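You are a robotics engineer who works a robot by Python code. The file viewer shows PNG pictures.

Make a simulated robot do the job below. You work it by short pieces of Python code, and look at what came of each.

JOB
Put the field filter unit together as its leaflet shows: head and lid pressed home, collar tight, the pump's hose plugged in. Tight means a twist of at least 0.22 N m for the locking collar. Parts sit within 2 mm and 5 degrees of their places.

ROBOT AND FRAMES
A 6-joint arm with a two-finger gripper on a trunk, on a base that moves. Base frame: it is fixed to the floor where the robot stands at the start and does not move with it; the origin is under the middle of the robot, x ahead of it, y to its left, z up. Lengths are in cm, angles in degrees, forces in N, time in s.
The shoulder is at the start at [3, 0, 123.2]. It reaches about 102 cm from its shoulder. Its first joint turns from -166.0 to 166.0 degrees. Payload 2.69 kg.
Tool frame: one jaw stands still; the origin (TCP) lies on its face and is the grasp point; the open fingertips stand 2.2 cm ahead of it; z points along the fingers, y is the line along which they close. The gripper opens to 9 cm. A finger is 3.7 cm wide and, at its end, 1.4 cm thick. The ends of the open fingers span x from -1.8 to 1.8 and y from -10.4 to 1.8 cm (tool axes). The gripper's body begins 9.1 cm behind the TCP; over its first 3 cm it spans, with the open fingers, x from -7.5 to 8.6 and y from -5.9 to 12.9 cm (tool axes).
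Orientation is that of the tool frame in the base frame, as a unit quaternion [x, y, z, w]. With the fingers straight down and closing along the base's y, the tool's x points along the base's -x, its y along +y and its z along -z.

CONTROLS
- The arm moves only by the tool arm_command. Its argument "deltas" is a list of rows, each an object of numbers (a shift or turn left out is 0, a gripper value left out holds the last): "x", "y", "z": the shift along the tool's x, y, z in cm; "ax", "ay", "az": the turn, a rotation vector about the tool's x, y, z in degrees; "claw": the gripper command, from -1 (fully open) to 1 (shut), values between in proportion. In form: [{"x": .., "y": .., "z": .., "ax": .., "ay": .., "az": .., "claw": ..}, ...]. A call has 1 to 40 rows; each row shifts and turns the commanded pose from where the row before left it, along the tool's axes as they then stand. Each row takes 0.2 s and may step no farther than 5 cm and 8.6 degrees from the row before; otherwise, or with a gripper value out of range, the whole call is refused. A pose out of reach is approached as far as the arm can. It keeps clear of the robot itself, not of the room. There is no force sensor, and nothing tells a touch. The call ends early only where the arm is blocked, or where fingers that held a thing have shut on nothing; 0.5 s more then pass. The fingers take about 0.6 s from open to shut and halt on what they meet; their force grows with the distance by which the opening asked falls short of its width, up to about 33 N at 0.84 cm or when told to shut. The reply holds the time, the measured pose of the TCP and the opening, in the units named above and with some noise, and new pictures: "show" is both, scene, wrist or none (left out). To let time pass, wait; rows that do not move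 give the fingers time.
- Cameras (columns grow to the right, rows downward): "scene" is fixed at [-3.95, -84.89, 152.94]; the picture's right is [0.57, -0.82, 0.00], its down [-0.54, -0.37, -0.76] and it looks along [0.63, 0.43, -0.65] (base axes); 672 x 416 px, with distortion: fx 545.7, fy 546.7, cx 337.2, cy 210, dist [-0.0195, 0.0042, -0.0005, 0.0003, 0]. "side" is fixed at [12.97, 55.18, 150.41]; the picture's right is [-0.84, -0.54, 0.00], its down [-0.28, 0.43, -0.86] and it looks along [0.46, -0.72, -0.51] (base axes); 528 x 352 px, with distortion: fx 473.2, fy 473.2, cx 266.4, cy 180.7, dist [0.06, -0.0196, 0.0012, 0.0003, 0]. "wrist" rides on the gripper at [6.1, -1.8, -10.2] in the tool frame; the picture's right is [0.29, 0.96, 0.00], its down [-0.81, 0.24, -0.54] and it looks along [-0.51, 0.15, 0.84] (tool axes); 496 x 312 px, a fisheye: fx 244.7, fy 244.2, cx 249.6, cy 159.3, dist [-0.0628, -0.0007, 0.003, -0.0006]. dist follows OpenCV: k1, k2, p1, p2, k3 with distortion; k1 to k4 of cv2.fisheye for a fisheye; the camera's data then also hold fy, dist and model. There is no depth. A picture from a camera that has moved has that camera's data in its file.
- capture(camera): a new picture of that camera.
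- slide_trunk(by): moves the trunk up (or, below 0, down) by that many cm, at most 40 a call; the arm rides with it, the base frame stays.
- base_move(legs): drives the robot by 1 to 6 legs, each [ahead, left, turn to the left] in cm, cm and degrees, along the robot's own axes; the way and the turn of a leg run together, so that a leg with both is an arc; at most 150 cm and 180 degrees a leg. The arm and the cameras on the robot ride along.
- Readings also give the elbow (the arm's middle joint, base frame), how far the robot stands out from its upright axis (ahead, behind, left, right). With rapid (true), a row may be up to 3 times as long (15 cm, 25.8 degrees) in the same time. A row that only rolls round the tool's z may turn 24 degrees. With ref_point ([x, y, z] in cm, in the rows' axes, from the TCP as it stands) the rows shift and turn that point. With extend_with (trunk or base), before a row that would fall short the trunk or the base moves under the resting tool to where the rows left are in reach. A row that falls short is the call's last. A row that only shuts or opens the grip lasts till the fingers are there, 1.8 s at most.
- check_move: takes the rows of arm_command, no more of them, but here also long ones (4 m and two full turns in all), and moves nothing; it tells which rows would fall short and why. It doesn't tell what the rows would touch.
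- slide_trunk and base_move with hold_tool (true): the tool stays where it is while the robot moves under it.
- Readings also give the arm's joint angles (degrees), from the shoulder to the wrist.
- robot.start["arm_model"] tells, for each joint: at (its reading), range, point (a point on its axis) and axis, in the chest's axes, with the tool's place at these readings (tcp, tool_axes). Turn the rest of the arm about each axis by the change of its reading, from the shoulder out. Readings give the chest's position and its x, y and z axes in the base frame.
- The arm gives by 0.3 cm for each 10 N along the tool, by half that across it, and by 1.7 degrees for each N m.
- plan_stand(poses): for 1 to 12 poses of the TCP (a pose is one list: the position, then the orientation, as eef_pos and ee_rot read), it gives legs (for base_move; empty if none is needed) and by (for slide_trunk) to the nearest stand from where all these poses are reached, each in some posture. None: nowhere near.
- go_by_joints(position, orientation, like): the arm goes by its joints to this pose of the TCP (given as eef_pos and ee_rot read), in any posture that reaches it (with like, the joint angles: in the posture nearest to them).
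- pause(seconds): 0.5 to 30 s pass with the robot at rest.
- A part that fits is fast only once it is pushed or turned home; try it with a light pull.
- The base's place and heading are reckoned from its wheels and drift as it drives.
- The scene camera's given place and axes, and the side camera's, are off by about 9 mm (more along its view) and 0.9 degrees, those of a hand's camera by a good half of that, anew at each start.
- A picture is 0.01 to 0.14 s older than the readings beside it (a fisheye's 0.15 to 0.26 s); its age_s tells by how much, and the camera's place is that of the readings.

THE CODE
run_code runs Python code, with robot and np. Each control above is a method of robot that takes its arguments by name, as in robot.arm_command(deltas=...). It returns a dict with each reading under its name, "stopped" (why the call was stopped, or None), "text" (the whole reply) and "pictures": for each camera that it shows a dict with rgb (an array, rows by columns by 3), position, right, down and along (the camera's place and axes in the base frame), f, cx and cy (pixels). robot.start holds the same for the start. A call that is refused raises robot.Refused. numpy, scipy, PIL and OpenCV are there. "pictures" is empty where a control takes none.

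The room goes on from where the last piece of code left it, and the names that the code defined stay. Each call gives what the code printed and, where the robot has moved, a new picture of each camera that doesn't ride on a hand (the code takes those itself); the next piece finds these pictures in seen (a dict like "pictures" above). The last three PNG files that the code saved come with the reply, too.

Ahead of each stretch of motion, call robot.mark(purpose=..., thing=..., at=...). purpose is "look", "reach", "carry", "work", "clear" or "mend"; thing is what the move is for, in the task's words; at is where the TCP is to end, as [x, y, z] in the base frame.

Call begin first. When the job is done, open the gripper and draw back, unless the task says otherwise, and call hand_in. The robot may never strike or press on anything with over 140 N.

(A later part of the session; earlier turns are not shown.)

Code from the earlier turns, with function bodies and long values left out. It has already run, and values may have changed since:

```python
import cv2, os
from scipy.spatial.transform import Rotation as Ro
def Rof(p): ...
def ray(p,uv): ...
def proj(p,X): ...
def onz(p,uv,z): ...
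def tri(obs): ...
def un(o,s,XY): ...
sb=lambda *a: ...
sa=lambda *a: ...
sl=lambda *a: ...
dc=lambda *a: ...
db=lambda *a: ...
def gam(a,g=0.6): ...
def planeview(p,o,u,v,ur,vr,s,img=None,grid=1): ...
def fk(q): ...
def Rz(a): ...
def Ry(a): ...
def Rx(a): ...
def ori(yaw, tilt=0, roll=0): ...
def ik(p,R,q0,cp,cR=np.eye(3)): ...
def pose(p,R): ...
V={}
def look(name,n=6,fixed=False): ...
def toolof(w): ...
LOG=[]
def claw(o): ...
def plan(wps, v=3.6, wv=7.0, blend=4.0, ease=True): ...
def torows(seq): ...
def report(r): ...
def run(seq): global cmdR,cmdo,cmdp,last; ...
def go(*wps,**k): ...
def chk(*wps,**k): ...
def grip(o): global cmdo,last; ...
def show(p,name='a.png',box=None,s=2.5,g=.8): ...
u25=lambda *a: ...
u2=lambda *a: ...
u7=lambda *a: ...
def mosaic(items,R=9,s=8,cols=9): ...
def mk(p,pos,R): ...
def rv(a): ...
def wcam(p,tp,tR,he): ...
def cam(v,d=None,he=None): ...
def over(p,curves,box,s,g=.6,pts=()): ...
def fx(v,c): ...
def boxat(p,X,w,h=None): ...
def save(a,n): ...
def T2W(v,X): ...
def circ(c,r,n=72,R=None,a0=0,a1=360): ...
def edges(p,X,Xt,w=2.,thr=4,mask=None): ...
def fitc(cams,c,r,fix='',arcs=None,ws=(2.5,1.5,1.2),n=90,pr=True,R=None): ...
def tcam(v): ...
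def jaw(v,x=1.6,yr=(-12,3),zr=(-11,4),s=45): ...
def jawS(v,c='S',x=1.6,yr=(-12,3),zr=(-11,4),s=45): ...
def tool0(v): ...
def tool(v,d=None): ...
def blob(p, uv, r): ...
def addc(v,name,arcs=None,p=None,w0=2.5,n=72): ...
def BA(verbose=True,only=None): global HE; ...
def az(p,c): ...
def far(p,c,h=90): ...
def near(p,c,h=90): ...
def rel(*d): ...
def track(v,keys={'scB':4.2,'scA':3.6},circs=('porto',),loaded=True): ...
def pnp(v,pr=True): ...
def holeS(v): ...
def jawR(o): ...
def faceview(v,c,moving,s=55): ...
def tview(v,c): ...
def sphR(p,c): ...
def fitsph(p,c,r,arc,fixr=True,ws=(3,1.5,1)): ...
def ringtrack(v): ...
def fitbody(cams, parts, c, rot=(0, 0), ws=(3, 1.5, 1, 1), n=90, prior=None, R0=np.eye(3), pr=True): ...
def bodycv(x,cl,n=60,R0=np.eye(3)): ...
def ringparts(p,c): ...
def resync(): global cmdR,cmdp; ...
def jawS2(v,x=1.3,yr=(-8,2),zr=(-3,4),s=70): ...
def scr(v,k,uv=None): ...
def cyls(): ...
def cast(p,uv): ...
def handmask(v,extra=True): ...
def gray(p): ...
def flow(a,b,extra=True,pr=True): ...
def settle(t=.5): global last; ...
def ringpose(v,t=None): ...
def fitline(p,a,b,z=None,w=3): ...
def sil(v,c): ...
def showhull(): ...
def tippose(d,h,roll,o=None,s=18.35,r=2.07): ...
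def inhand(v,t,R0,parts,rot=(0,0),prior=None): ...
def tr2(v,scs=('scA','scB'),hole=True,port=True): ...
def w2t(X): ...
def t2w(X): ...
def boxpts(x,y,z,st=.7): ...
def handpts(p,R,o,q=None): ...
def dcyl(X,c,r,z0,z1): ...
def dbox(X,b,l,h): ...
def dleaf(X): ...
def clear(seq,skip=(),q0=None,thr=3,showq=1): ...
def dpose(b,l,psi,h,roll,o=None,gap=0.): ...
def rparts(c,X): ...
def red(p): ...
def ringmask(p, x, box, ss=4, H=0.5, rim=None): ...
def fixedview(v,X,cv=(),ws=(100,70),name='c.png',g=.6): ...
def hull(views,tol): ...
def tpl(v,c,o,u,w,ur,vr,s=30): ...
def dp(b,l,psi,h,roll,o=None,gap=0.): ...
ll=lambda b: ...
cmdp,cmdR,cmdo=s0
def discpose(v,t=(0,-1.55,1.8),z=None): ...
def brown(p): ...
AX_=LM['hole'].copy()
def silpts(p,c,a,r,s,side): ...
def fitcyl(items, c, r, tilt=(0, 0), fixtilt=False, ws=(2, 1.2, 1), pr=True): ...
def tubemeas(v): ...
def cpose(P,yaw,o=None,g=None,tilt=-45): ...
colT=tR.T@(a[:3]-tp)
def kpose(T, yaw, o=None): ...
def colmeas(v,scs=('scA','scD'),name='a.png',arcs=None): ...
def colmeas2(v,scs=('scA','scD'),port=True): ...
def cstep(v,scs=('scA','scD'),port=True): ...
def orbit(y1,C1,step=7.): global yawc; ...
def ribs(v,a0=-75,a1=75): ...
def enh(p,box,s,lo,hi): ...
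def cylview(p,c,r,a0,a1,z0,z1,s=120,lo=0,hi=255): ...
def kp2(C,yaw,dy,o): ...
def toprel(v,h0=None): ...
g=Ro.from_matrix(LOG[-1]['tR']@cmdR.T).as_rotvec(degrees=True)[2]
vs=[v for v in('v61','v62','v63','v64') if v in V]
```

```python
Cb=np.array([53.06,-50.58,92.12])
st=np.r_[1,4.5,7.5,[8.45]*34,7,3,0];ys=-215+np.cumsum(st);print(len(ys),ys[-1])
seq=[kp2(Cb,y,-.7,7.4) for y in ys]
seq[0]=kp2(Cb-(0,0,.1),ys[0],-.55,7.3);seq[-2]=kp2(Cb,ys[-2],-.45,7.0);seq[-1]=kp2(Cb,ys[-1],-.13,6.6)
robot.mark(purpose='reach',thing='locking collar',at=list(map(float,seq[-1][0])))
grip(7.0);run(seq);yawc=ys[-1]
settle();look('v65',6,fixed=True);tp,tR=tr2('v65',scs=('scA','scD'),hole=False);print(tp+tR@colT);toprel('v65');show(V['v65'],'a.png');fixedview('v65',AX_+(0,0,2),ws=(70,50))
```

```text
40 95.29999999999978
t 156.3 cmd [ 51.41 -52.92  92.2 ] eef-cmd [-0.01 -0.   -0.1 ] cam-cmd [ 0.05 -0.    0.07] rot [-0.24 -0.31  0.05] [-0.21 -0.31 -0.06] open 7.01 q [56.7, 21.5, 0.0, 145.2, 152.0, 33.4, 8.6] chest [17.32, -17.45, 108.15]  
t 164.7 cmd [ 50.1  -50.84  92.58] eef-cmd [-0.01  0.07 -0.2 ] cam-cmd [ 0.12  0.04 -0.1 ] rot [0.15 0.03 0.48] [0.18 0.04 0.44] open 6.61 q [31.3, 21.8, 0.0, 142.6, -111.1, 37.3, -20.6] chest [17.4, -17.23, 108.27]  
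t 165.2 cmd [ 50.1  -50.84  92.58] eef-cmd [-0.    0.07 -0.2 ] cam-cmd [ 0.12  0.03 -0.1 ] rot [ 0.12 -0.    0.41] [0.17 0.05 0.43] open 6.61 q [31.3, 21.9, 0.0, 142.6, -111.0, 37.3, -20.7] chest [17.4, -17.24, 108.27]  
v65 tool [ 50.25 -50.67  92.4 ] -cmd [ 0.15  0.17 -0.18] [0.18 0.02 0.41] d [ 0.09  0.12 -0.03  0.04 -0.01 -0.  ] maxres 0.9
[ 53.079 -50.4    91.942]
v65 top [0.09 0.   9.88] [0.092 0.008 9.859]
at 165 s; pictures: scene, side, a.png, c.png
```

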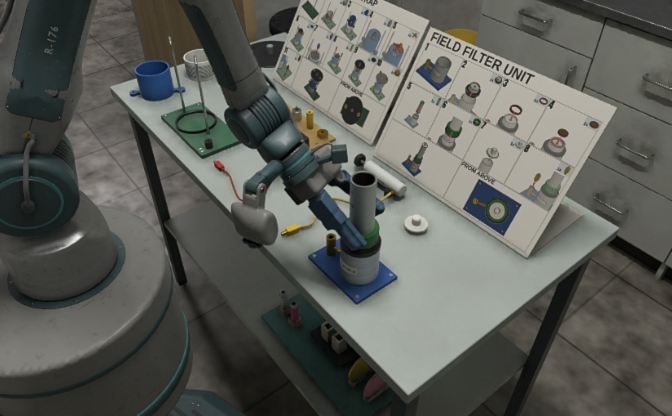

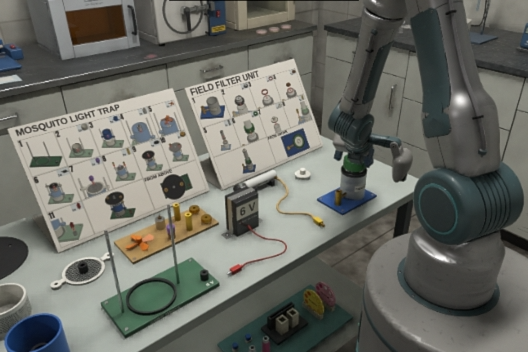

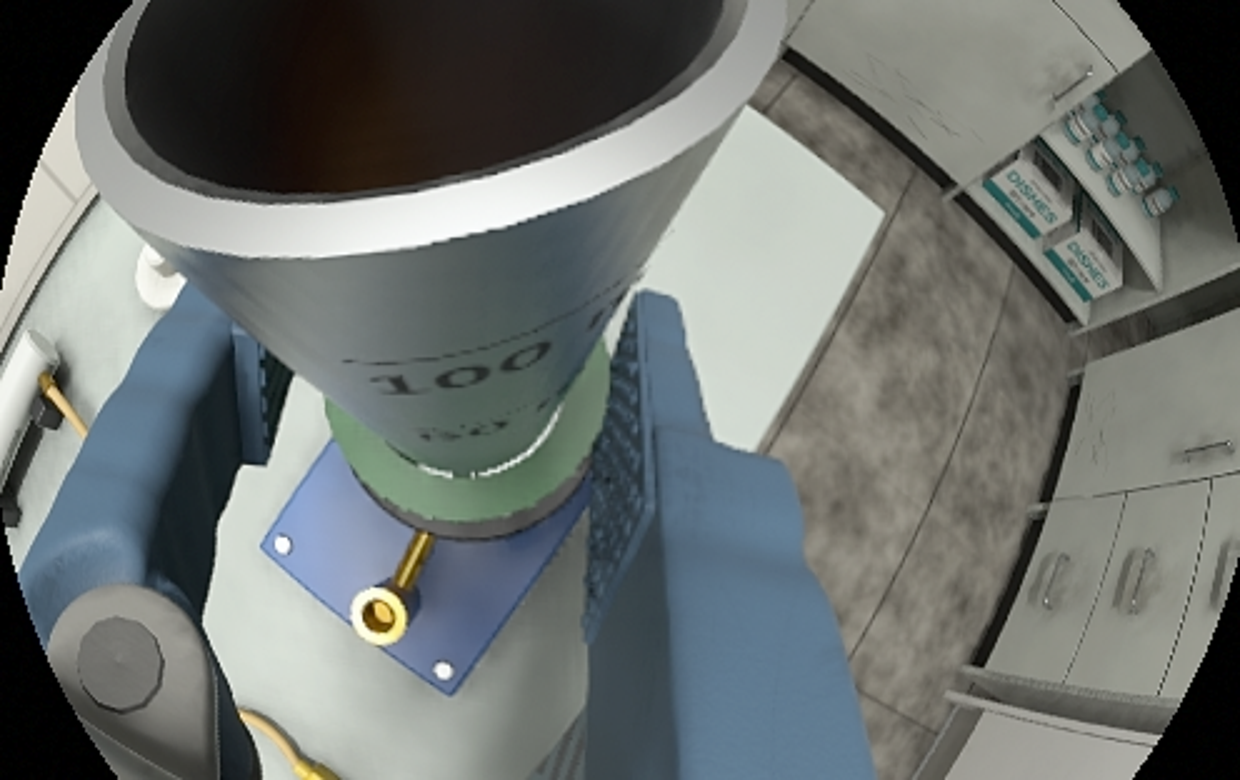

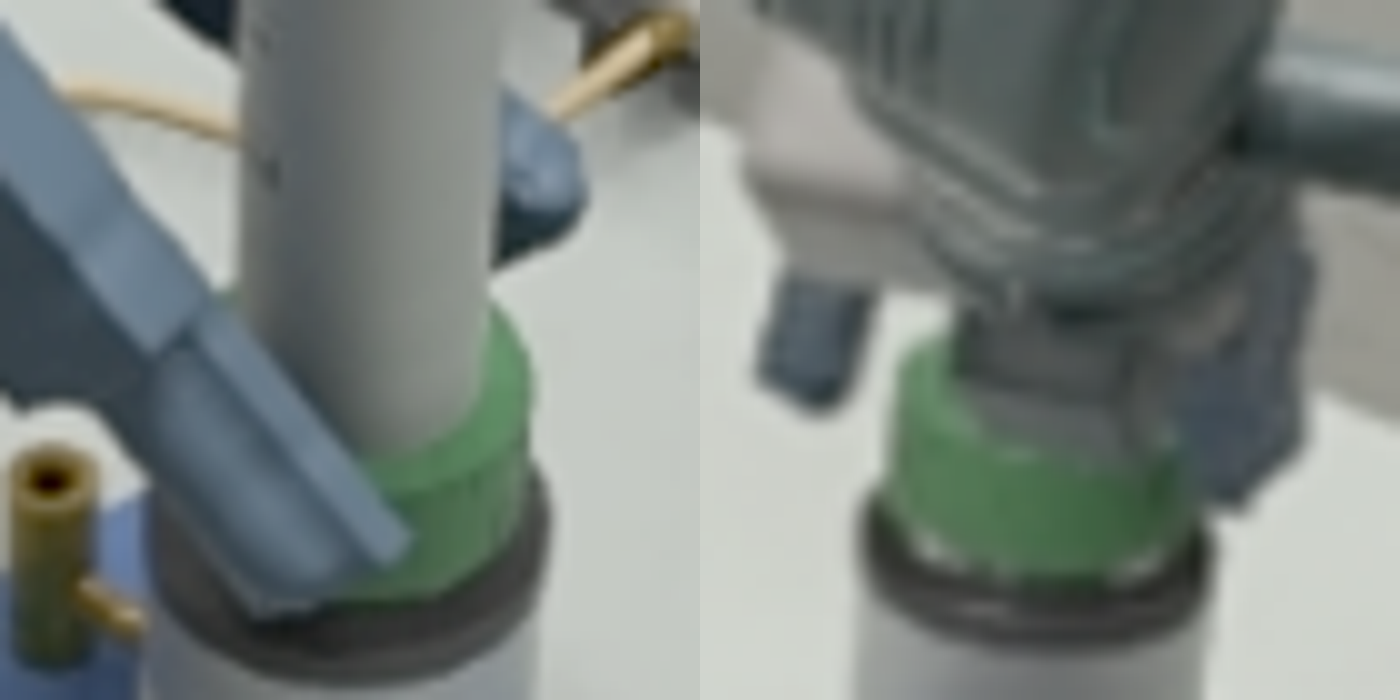

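```python
robot.mark(purpose='work',thing='locking collar',at=list(map(float,kpose((53.06,-50.6,91.8),-60)[0])))
grip(5.3);look('v66',6);vs=['v66']
for i,(y,z) in enumerate([(40,91.92),(-5,91.86),(-60,91.82)]):
    v='v%d'%(67+i);vs.append(v)
    run(orbit(y,(53.05,-50.60,z),step=5.5));settle();look(v,6,fixed=True);toprel(v)
    g=Ro.from_matrix(LOG[-1]['tR']@cmdR.T).as_rotvec(degrees=True)[2]
    if g>.6: break
save(cv2.resize(np.vstack([ribs(v) for v in vs]),None,fx=2,fy=2),'b.png');fixedview(vs[-1],AX_+(0,0,4),ws=(90,60));show(V[vs[-1]],'a.png')
```

```text
t 166.2 cmd [ 50.1  -50.84  92.58] eef-cmd [ 0.03  0.08 -0.2 ] cam-cmd [0.12 0.19 0.03] rot [-0.11  0.06  0.37] [-0.11  0.09  0.41] open 5.81 q [31.1, 22.0, 0.0, 142.6, -110.9, 37.7, -20.5] chest [17.4, -17.24, 108.27]  
t 168.8 cmd [ 51.23 -48.42  92.38] eef-cmd [-0.    0.25  0.02] cam-cmd [-0.03  0.21  0.09] rot [-0.2   0.23  0.72] [0.05 0.24 0.53] open 5.81 q [25.1, 33.7, 0.0, 116.4, -46.6, 62.3, -30.8] chest [17.45, -17.19, 108.28]  
t 169.3 cmd [ 51.23 -48.42  92.38] eef-cmd [0.01 0.25 0.02] cam-cmd [-0.03  0.22  0.09] rot [-0.07  0.23  0.4 ] [0.07 0.28 0.43] open 5.74 q [25.1, 33.8, 0.0, 116.3, -46.5, 62.4, -30.8] chest [17.53, -17.25, 108.18]  
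v67 top [0.06 0.04 9.92] [0.067 0.031 9.905]
t 171.6 cmd [ 53.31 -47.77  92.32] eef-cmd [0.   0.32 0.15] cam-cmd [0.1  0.19 0.19] rot [0.23 0.21 0.44] [0.14 0.24 0.56] open 5.74 q [32.9, 43.9, 0.0, 94.5, -19.6, 83.5, -18.4] chest [17.58, -17.3, 108.18]  
t 172.1 cmd [ 53.31 -47.77  92.32] eef-cmd [0.01 0.32 0.15] cam-cmd [0.12 0.19 0.19] rot [0.24 0.32 0.44] [0.14 0.24 0.42] open 5.74 q [33.0, 44.0, 0.0, 94.4, -19.5, 83.6, -18.4] chest [17.57, -17.28, 108.18]  
v68 top [0.09 0.04 9.96] [0.086 0.049 9.929]
t 174.8 cmd [ 55.51 -49.19  92.28] eef-cmd [-0.    0.21  0.04] cam-cmd [-0.01  0.23  0.19] rot [ 0.12 -0.15  0.63] [ 0.06 -0.15  0.49] open 5.8 q [47.0, 49.0, 0.0, 83.6, 9.1, 91.4, 9.2] chest [17.44, -17.37, 108.17]  
t 175.3 cmd [ 55.51 -49.19  92.28] eef-cmd [-0.01  0.21  0.04] cam-cmd [-0.02  0.22  0.19] rot [ 0.12 -0.15  0.63] [ 0.07 -0.14  0.46] open 5.75 q [47.1, 49.0, 0.0, 83.7, 9.1, 91.4, 9.2] chest [17.46, -17.36, 108.17]  
v69 top [0.12 0.08 9.96] [0.142 0.085 9.955]
at 175 s; pictures: scene, side, b.png, c.png, a.png
```

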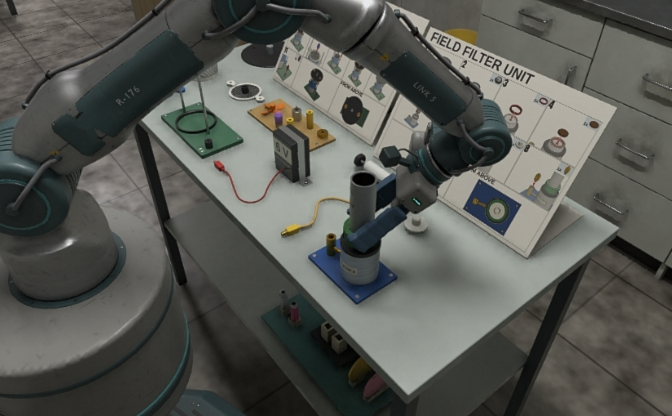

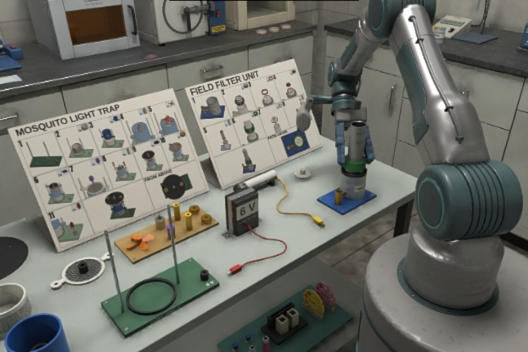

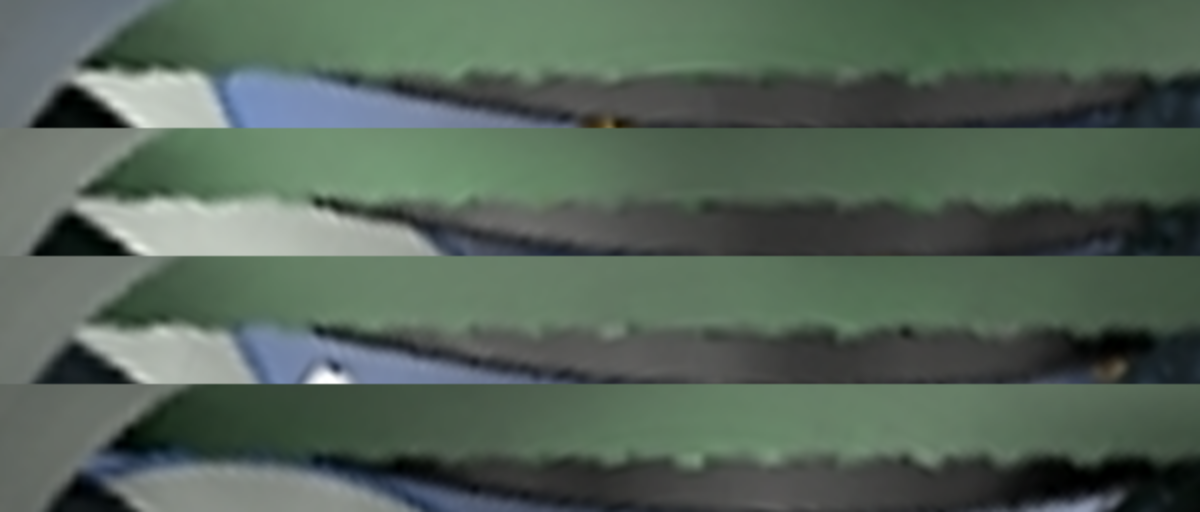

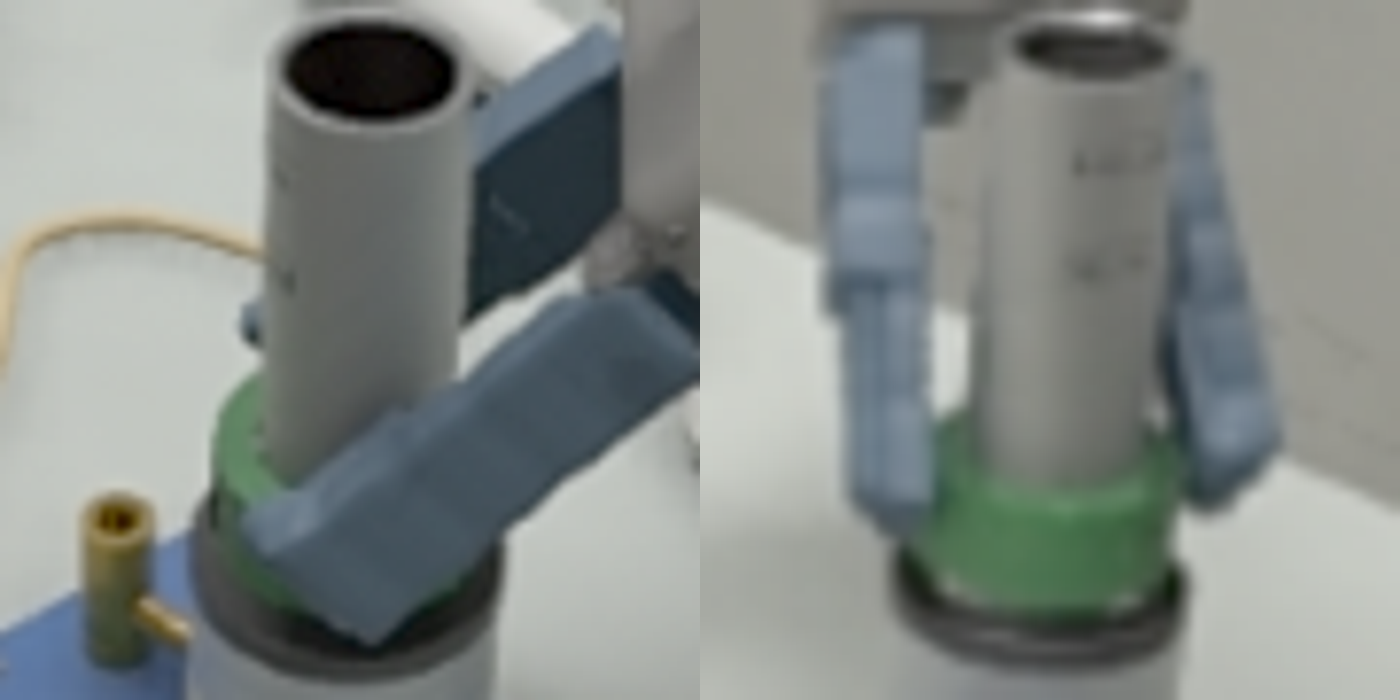

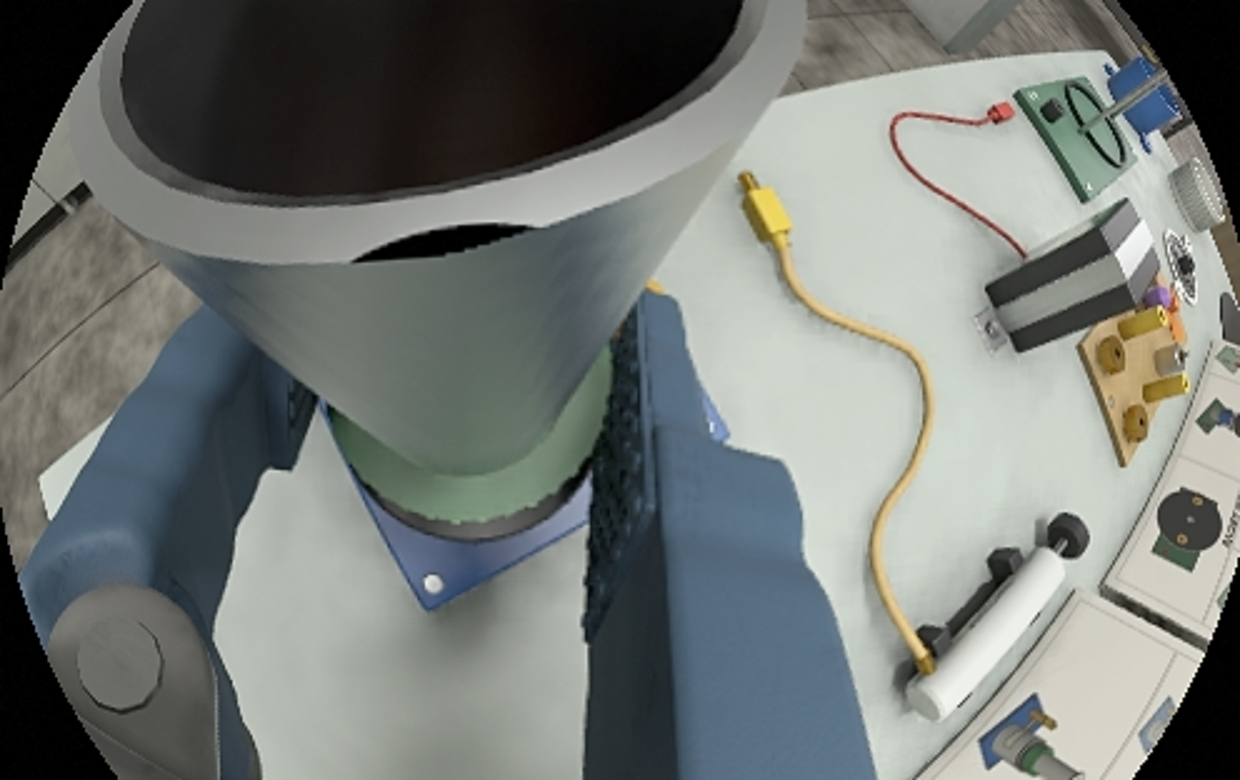

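```python
vs=['v69']
for i,(y,z) in enumerate([(-115,91.81),(-160,91.81),(-185,91.80),(-214,91.79)]):
    v='v%d'%(70+i);vs.append(v)
    run(orbit(y,(53.05,-50.60,z),step=5.5));settle();look(v,6,fixed=True);toprel(v)
    g=Ro.from_matrix(LOG[-1]['tR']@cmdR.T).as_rotvec(degrees=True)[2]
    if g>.72: break
save(cv2.resize(np.vstack([ribs(v) for v in vs]),None,fx=2,fy=2),'b.png');fixedview(vs[-1],AX_+(0,0,4),ws=(90,60));show(V[vs[-1]],'a.png')
```

```text
t 177.9 cmd [ 55.62 -51.81  92.27] eef-cmd [0.11 0.15 0.09] cam-cmd [-0.06  0.11  0.09] rot [-0.05 -0.23  0.6 ] [-0.03 -0.25  0.45] open 5.75 q [60.8, 42.1, 0.0, 98.3, 36.8, 73.6, 32.2] chest [17.53, -17.4, 108.22]  
t 178.4 cmd [ 55.62 -51.81  92.27] eef-cmd [0.1  0.14 0.09] cam-cmd [-0.05  0.12  0.09] rot [ 0.08 -0.15  0.55] [-0.04 -0.26  0.35] open 5.75 q [60.8, 42.1, 0.0, 98.4, 36.9, 73.6, 32.2] chest [17.53, -17.41, 108.22]  
v70 top [ 0.09  0.12 10.  ] [0.094 0.13  9.982]
t 180.8 cmd [ 54.01 -53.27  92.27] eef-cmd [ 0.1   0.11 -0.08] cam-cmd [0.04 0.07 0.01] rot [-0.01 -0.27  0.29] [-0.06 -0.2   0.3 ] open 5.75 q [67.3, 31.6, 0.0, 121.3, 68.0, 49.9, 36.0] chest [17.49, -17.38, 108.21]  
t 181.3 cmd [ 54.01 -53.27  92.27] eef-cmd [ 0.1   0.11 -0.08] cam-cmd [0.04 0.07 0.01] rot [-0.01 -0.27  0.29] [-0.06 -0.2   0.3 ] open 5.75 q [67.4, 31.6, 0.0, 121.3, 68.0, 50.0, 36.0] chest [17.5, -17.37, 108.21]  
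v71 top [ 0.03  0.12 10.04] [ 0.037  0.132 10.013]
t 182.8 cmd [ 52.79 -53.43  92.26] eef-cmd [0.05 0.17 0.01] cam-cmd [0.02 0.08 0.15] rot [-0.12 -0.17  0.49] [-0.15 -0.32  0.5 ] open 5.75 q [66.2, 26.1, 0.0, 133.8, 97.3, 38.9, 28.3] chest [17.37, -17.2, 108.34]  
t 183.3 cmd [ 52.79 -53.43  92.26] eef-cmd [0.05 0.17 0.01] cam-cmd [0.03 0.09 0.15] rot [-0.12 -0.07  0.49] [-0.14 -0.3   0.51] open 5.75 q [66.2, 26.1, 0.0, 133.8, 97.3, 38.9, 28.4] chest [17.38, -17.21, 108.35]  
v72 top [-0.    0.12 10.04] [ 0.021  0.121 10.029]
t 185.1 cmd [ 51.45 -52.95  92.25] eef-cmd [0.11 0.18 0.  ] cam-cmd [-0.04  0.12 -0.04] rot [-0.24  0.09  0.28] [-0.21  0.06  0.1 ] open 5.75 q [57.3, 21.3, 0.0, 145.0, 149.4, 32.9, 9.5] chest [17.39, -17.19, 108.35]  
t 185.6 cmd [ 51.45 -52.95  92.25] eef-cmd [0.11 0.18 0.  ] cam-cmd [-0.04  0.12 -0.04] rot [-0.24  0.09  0.28] [-0.21  0.06  0.1 ] open 5.75 q [57.3, 21.3, 0.0, 145.0, 149.4, 32.9, 9.4] chest [17.39, -17.2, 108.34]  
v73 top [ 0.03  0.12 10.08] [ 0.034  0.112 10.042]
at 186 s; pictures: scene, side, b.png, c.png, a.png
```

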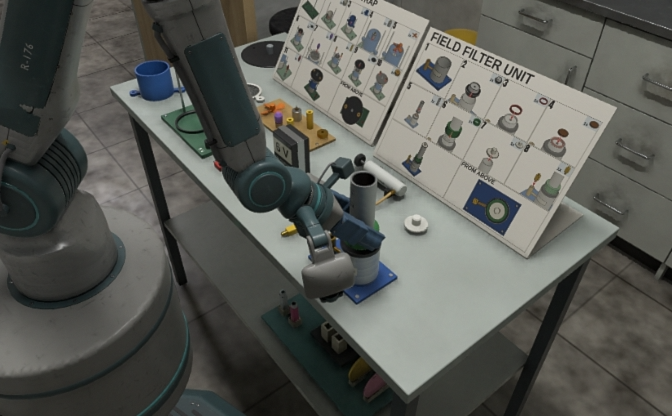

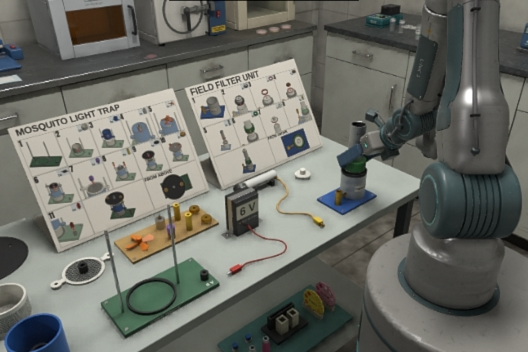

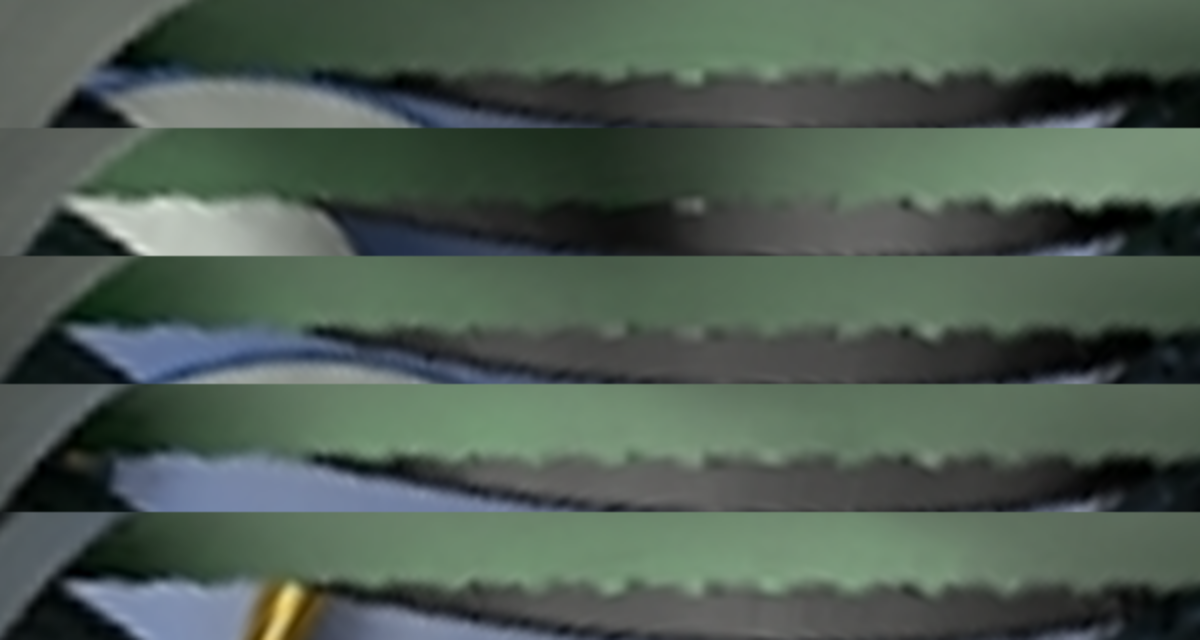

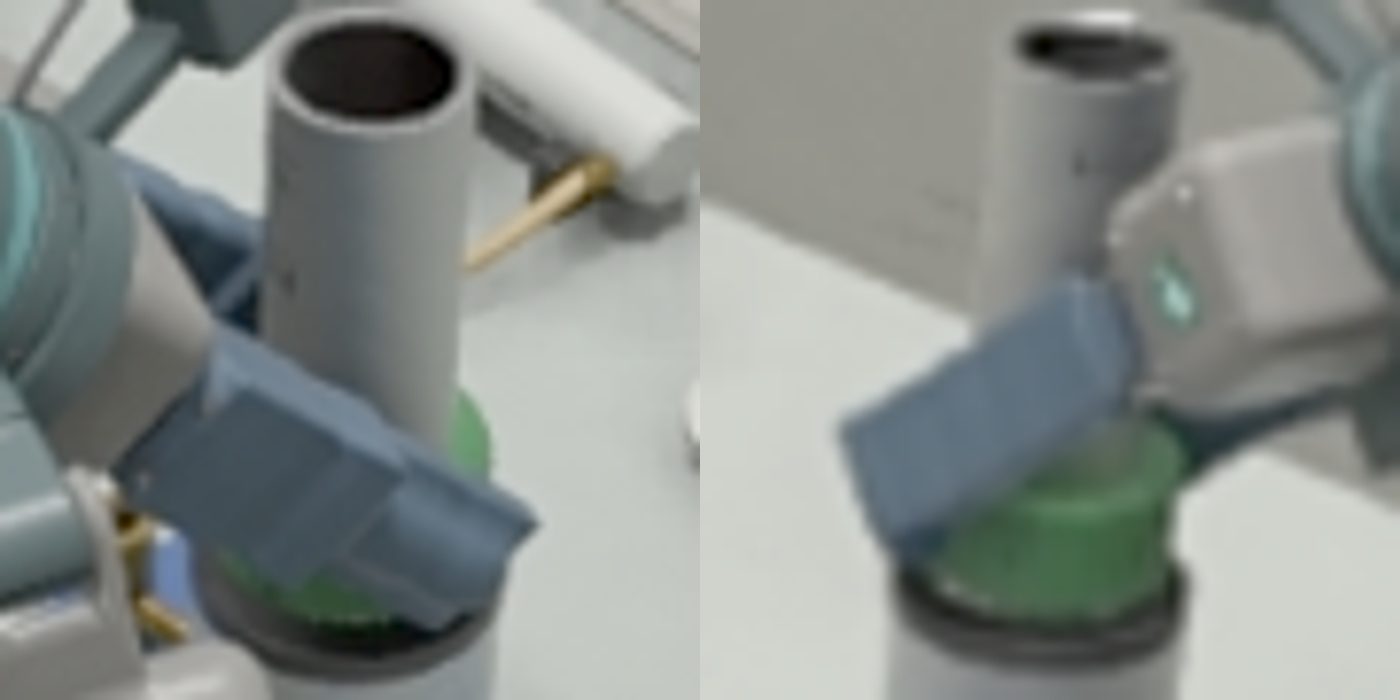

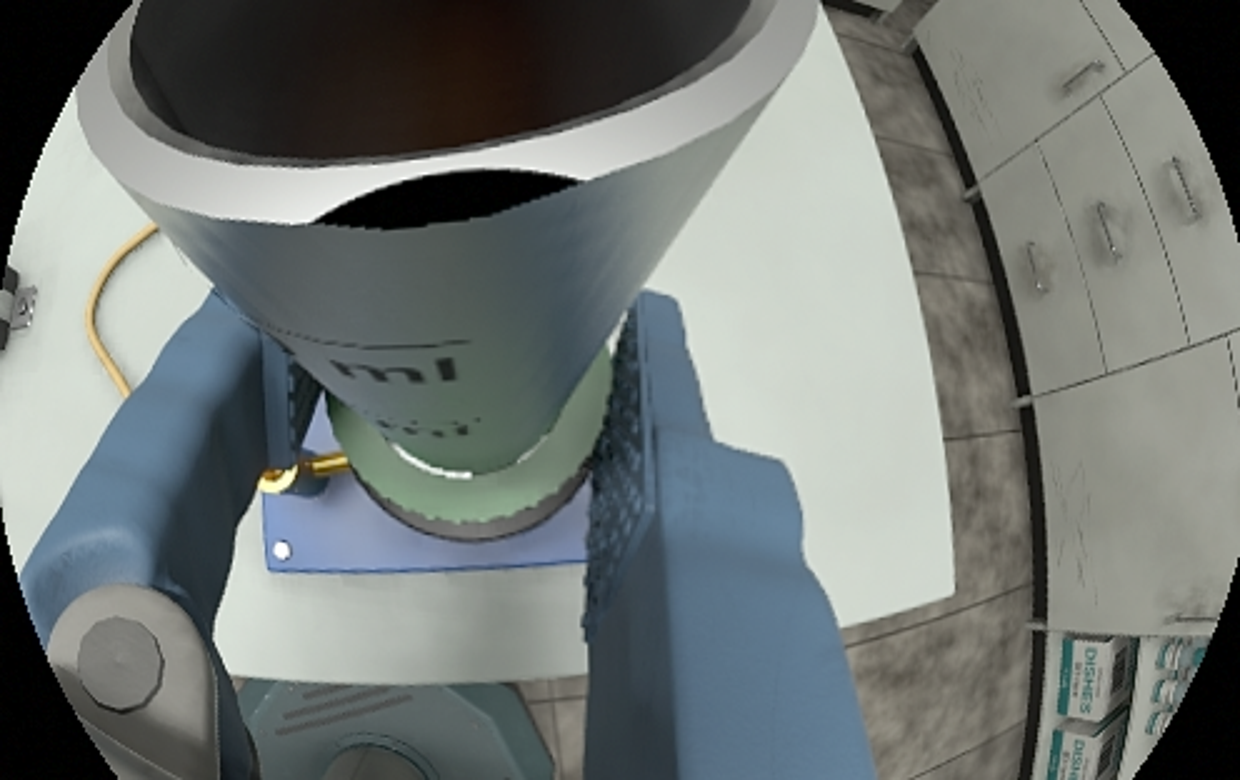

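```python
Cb=np.array([53.05,-50.60,91.99])
st=np.r_[1,4.5,7.5,[8.5]*34,7.5,3.5,0];ys=-214+np.cumsum(st)
seq=[kp2(Cb,y,-.7,7.4) for y in ys]
seq[0]=kp2(Cb-(0,0,.1),ys[0],-.55,7.3);seq[-2]=kp2(Cb,ys[-2],-.45,7.0);seq[-1]=kp2(Cb,ys[-1],-.13,6.6)
robot.mark(purpose='reach',thing='locking collar',at=list(map(float,seq[-1][0])))
grip(7.0);run(seq);yawc=ys[-1]
settle();look('v74',6,fixed=True);tp,tR=tr2('v74',scs=('scA','scD'),hole=False);print(yawc,tp+tR@colT);toprel('v74');show(V['v74'],'a.png')
for v in('v56','v65','v74'):
    print(v,fitc([fx(v,'S')],(53.05,-50.47,91.9),2.94,fix='xyr',arcs=[(235,330)],pr=False,ws=(2,1.5,1)),fitc([fx(v,'D')],(53.05,-50.47,89.5),2.94,fix='xyr',arcs=[(50,150)],pr=False,ws=(2,1.5,1)))
fixedview('v74',AX_+(0,0,2),ws=(70,50))
```

```text
t 186.3 cmd [ 51.45 -52.95  92.25] eef-cmd [ 0.08  0.17 -0.03] cam-cmd [-0.07  0.11 -0.07] rot [-0.2   0.08  0.18] [-0.27  0.08 -0.04] open 6.94 q [57.2, 21.3, 0.0, 145.1, 149.9, 32.9, 9.1] chest [17.38, -17.24, 108.34]  
t 194.7 cmd [ 50.12 -51.05  92.45] eef-cmd [ 0.01  0.18 -0.15] cam-cmd [ 0.07  0.28 -0.02] rot [ 0.11  0.21 -0.04] [0.16 0.16 0.07] open 6.58 q [32.7, 21.6, 0.0, 143.8, -117.3, 36.6, -18.6] chest [17.55, -17.16, 108.16]  
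t 195.2 cmd [ 50.12 -51.05  92.45] eef-cmd [-0.01  0.18 -0.14] cam-cmd [0.05 0.28 0.  ] rot [ 0.04  0.13 -0.01] [0.16 0.12 0.03] open 6.58 q [32.7, 21.6, 0.0, 143.8, -117.3, 36.6, -18.5] chest [17.54, -17.16, 108.16]  
v74 tool [ 50.24 -50.84  92.29] -cmd [ 0.12  0.22 -0.15] [ 0.06  0.1  -0.01] d [ 0.1  -0.01 -0.08 -0.04 -0.02 -0.02] maxres 0.7
99.0 [ 53.044 -50.401  91.833]
v74 top [ 0.06 -0.04  9.96] [ 0.086 -0.024  9.987]
v56 [ 53.05  -50.47   92.196   2.94 ] [ 53.05  -50.47   89.293   2.94 ]
v65 [ 53.05  -50.47   92.025   2.94 ] [ 53.05 -50.47  89.34   2.94]
v74 [ 53.05  -50.47   91.852   2.94 ] [ 53.05  -50.47   89.227   2.94 ]
at 195 s; pictures: scene, side, a.png, c.png
```

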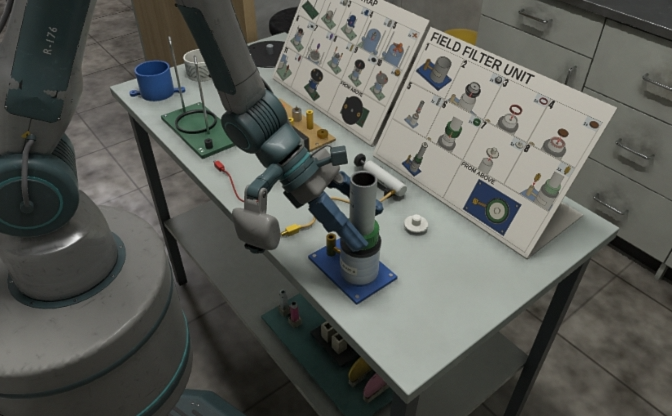

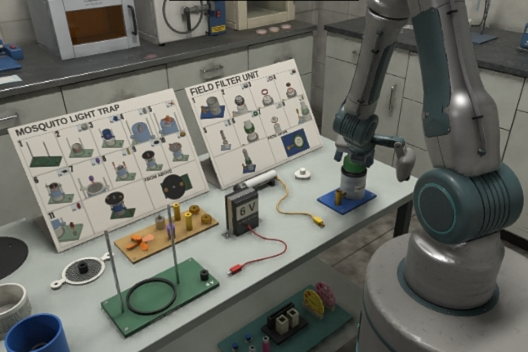

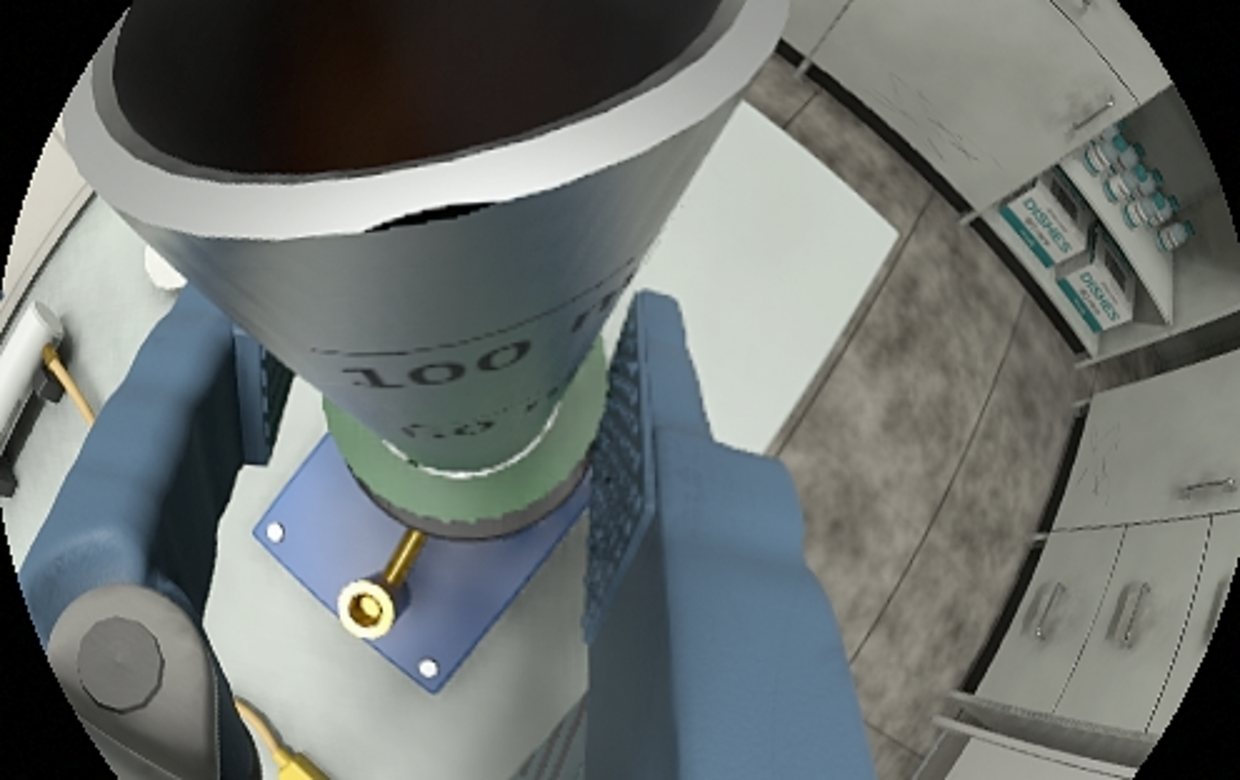

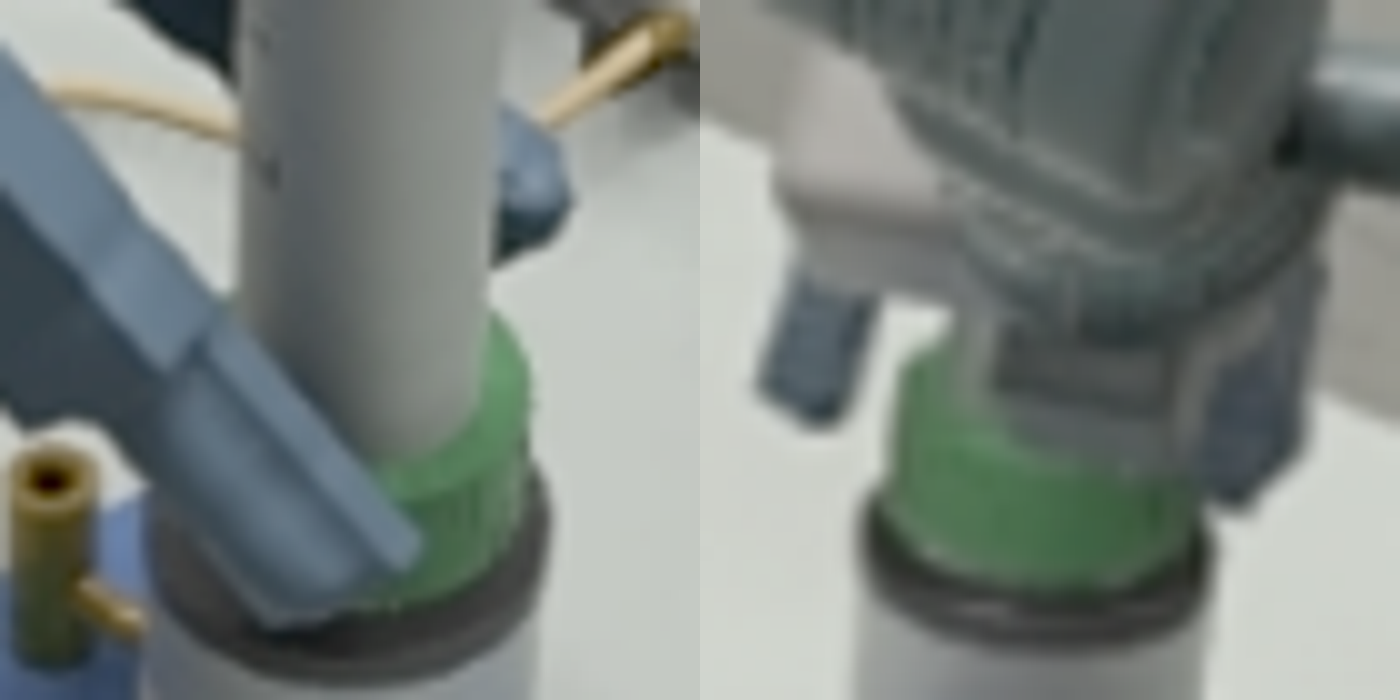

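```python
robot.mark(purpose='work',thing='locking collar',at=list(map(float,kpose((53.06,-50.6,91.7),-60)[0])))
grip(5.3);look('v75',6);vs=['v75']
for i,(y,z) in enumerate([(24,91.80),(-31,91.75),(-66,91.72)]):
    v='v%d'%(76+i);vs.append(v)
    run(orbit(y,(53.05,-50.61,z),step=5.5));settle();look(v,6,fixed=True);toprel(v)
    g=Ro.from_matrix(LOG[-1]['tR']@cmdR.T).as_rotvec(degrees=True)[2]
    if g>.7: break
save(cv2.resize(np.vstack([ribs(v) for v in vs]),None,fx=2,fy=2),'b.png');fixedview(vs[-1],AX_+(0,0,4),ws=(90,60));show(V[vs[-1]],'a.png')
```

```text
t 196.1 cmd [ 50.12 -51.05  92.45] eef-cmd [ 0.09  0.14 -0.02] cam-cmd [0.18 0.2  0.07] rot [-0.23 -0.06  0.24] [-0.14 -0.06 -0.01] open 5.78 q [32.6, 21.6, 0.0, 143.8, -117.5, 36.9, -18.2] chest [17.59, -17.15, 108.16]  
t 199.3 cmd [ 51.9  -48.01  92.26] eef-cmd [-0.06  0.28  0.06] cam-cmd [0.15 0.1  0.19] rot [ 0.17 -0.12  0.18] [0.11 0.03 0.13] open 5.78 q [27.3, 37.6, 0.0, 107.9, -35.6, 70.5, -27.9] chest [17.57, -17.13, 108.17]  
t 199.8 cmd [ 51.9  -48.01  92.26] eef-cmd [-0.06  0.28  0.06] cam-cmd [0.14 0.1  0.19] rot [ 0.17 -0.12  0.18] [0.11 0.04 0.14] open 5.78 q [27.3, 37.6, 0.0, 107.8, -35.6, 70.5, -28.0] chest [17.58, -17.2, 108.27]  
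v76 top [0.12 0.04 9.96] [0.132 0.047 9.957]
t 202.5 cmd [ 54.52 -48.18  92.21] eef-cmd [0.02 0.31 0.03] cam-cmd [0.04 0.21 0.21] rot [0.22 0.2  0.18] [0.24 0.14 0.07] open 5.78 q [39.5, 47.9, 0.0, 86.1, -5.8, 90.7, -6.0] chest [17.62, -17.22, 108.19]  
t 203.0 cmd [ 54.52 -48.18  92.21] eef-cmd [0.02 0.31 0.03] cam-cmd [0.04 0.22 0.21] rot [0.22 0.2  0.18] [0.25 0.14 0.07] open 5.78 q [39.5, 47.9, 0.0, 86.1, -5.8, 90.7, -6.1] chest [17.63, -17.21, 108.19]  
v77 top [ 0.09  0.08 10.  ] [0.105 0.074 9.996]
t 204.9 cmd [ 55.65 -49.46  92.18] eef-cmd [0.01 0.3  0.18] cam-cmd [0.25 0.15 0.22] rot [0.34 0.3  0.85] [0.46 0.27 0.75] open 5.78 q [48.6, 49.3, 0.0, 83.6, 11.9, 91.2, 12.4] chest [17.59, -17.35, 108.19]  
t 205.4 cmd [ 55.65 -49.46  92.18] eef-cmd [0.   0.28 0.17] cam-cmd [0.08 0.04 0.17] rot [0.32 0.24 0.55] [0.25 0.25 0.56] open 5.78 q [48.6, 49.1, 0.0, 83.7, 12.1, 91.0, 12.5] chest [17.6, -17.37, 108.18]  
v78 top [ 0.03  0.04 10.  ] [ 0.052  0.06  10.025]
at 205 s; pictures: scene, side, b.png, c.png, a.png
```

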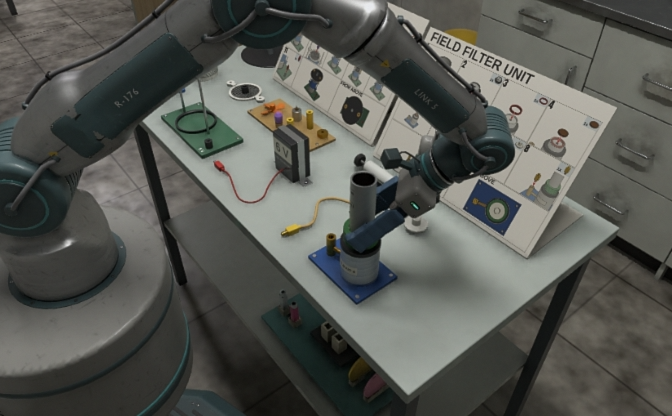

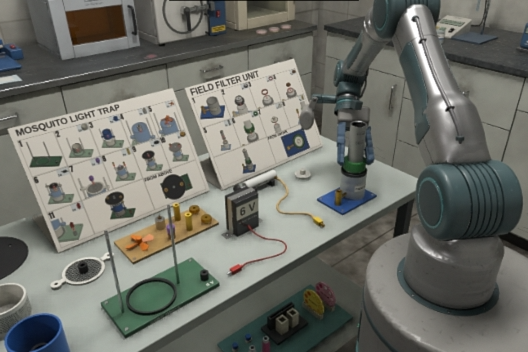

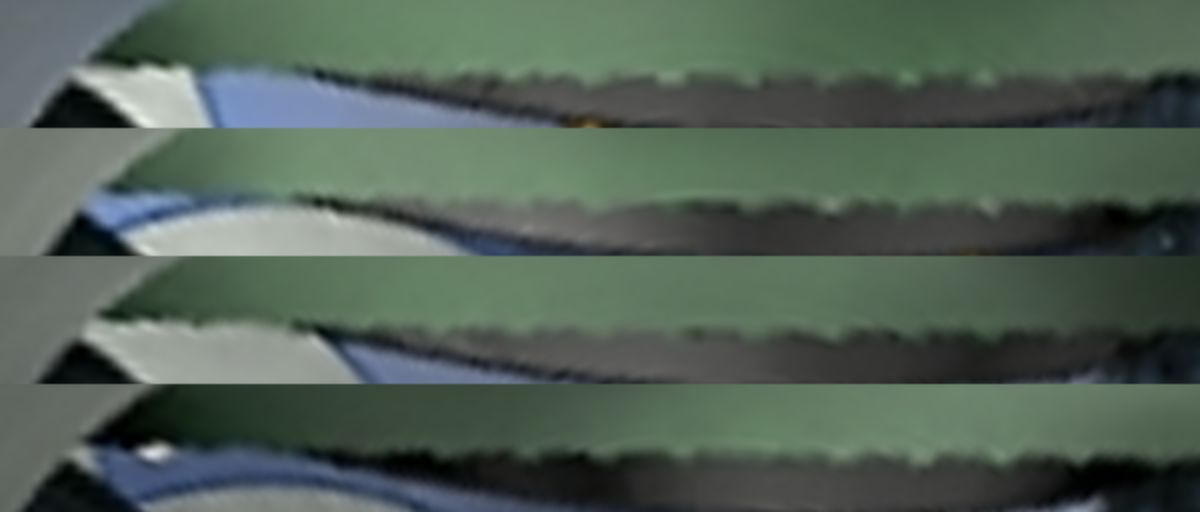

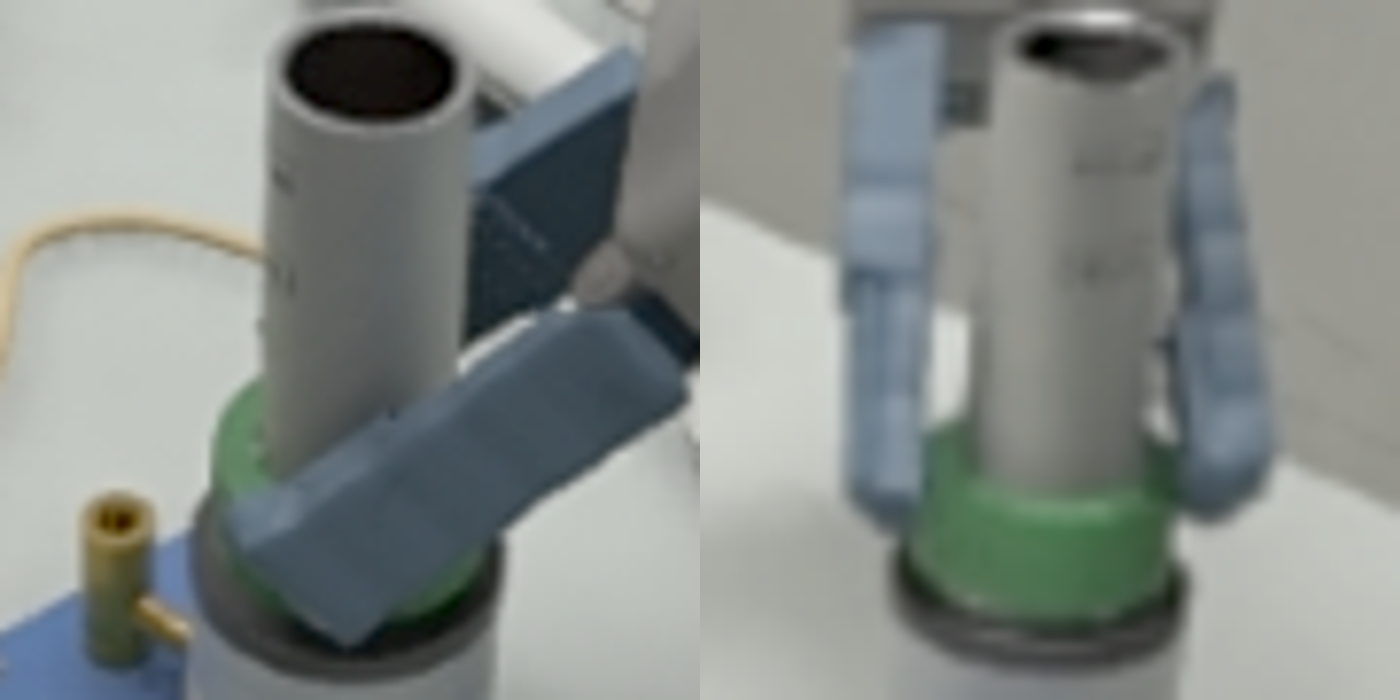

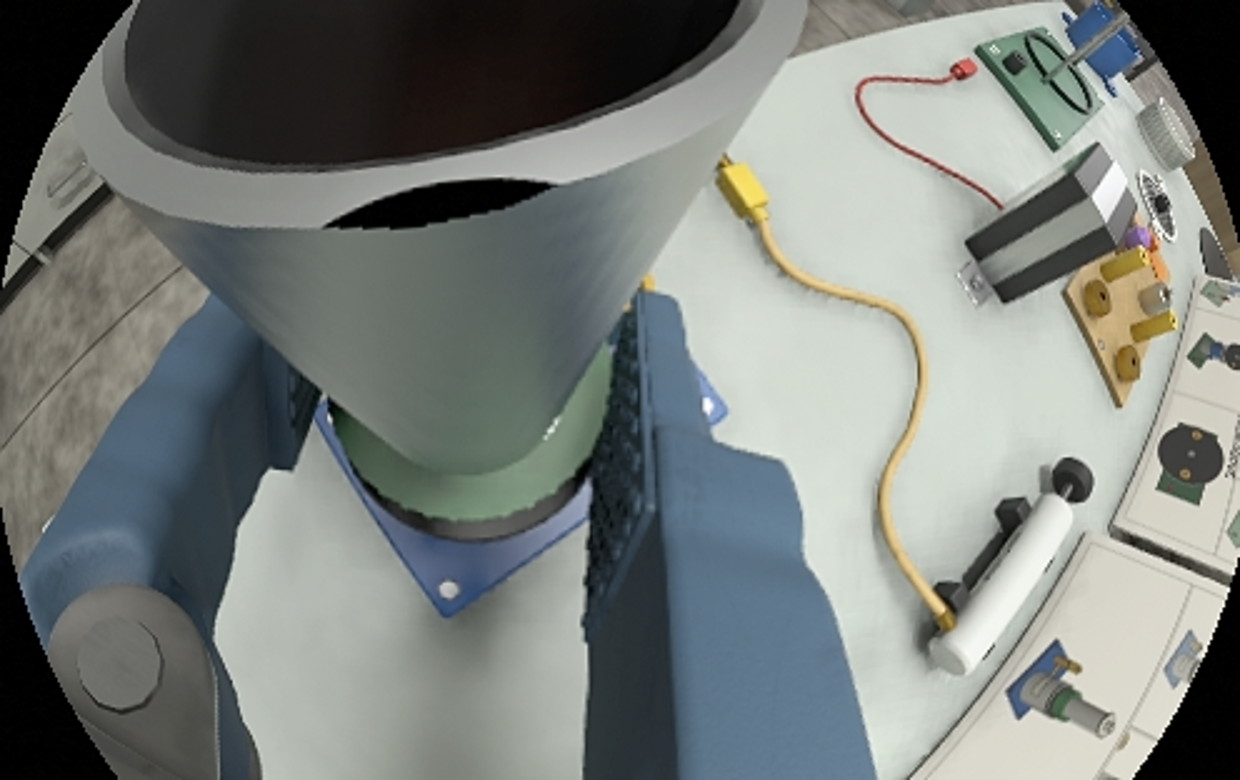

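```python
seq=orbit(-76,(53.05,-50.61,91.73),step=2.5);seq=[(p,R,0.) for p,R,o in seq]
run(seq);settle();look('v79',6,fixed=True);toprel('v79')
save(cv2.resize(np.vstack([ribs(v) for v in ('v76','v77','v78','v79')]),None,fx=2,fy=2),'b.png');fixedview('v79',AX_+(0,0,4),ws=(90,60))
```

```text
t 206.8 cmd [ 55.81 -49.93  92.19] eef-cmd [0.03 0.26 0.08] cam-cmd [-0.04  0.1   0.14] rot [0.22 0.07 0.97] [0.25 0.06 1.07] open 5.74 q [51.2, 48.4, 0.0, 85.1, 16.8, 88.9, 17.2] chest [17.56, -17.38, 108.18]  
t 207.3 cmd [ 55.81 -49.93  92.19] eef-cmd [0.04 0.25 0.09] cam-cmd [0.11 0.09 0.14] rot [0.26 0.09 0.71] [0.23 0.1  0.72] open 5.74 q [51.2, 48.4, 0.0, 85.2, 17.0, 88.8, 17.4] chest [17.54, -17.39, 108.19]  
v79 top [ 0.06  0.08 10.  ] [ 0.078  0.098 10.019]
at 207 s; pictures: scene, side, b.png, c.png
```

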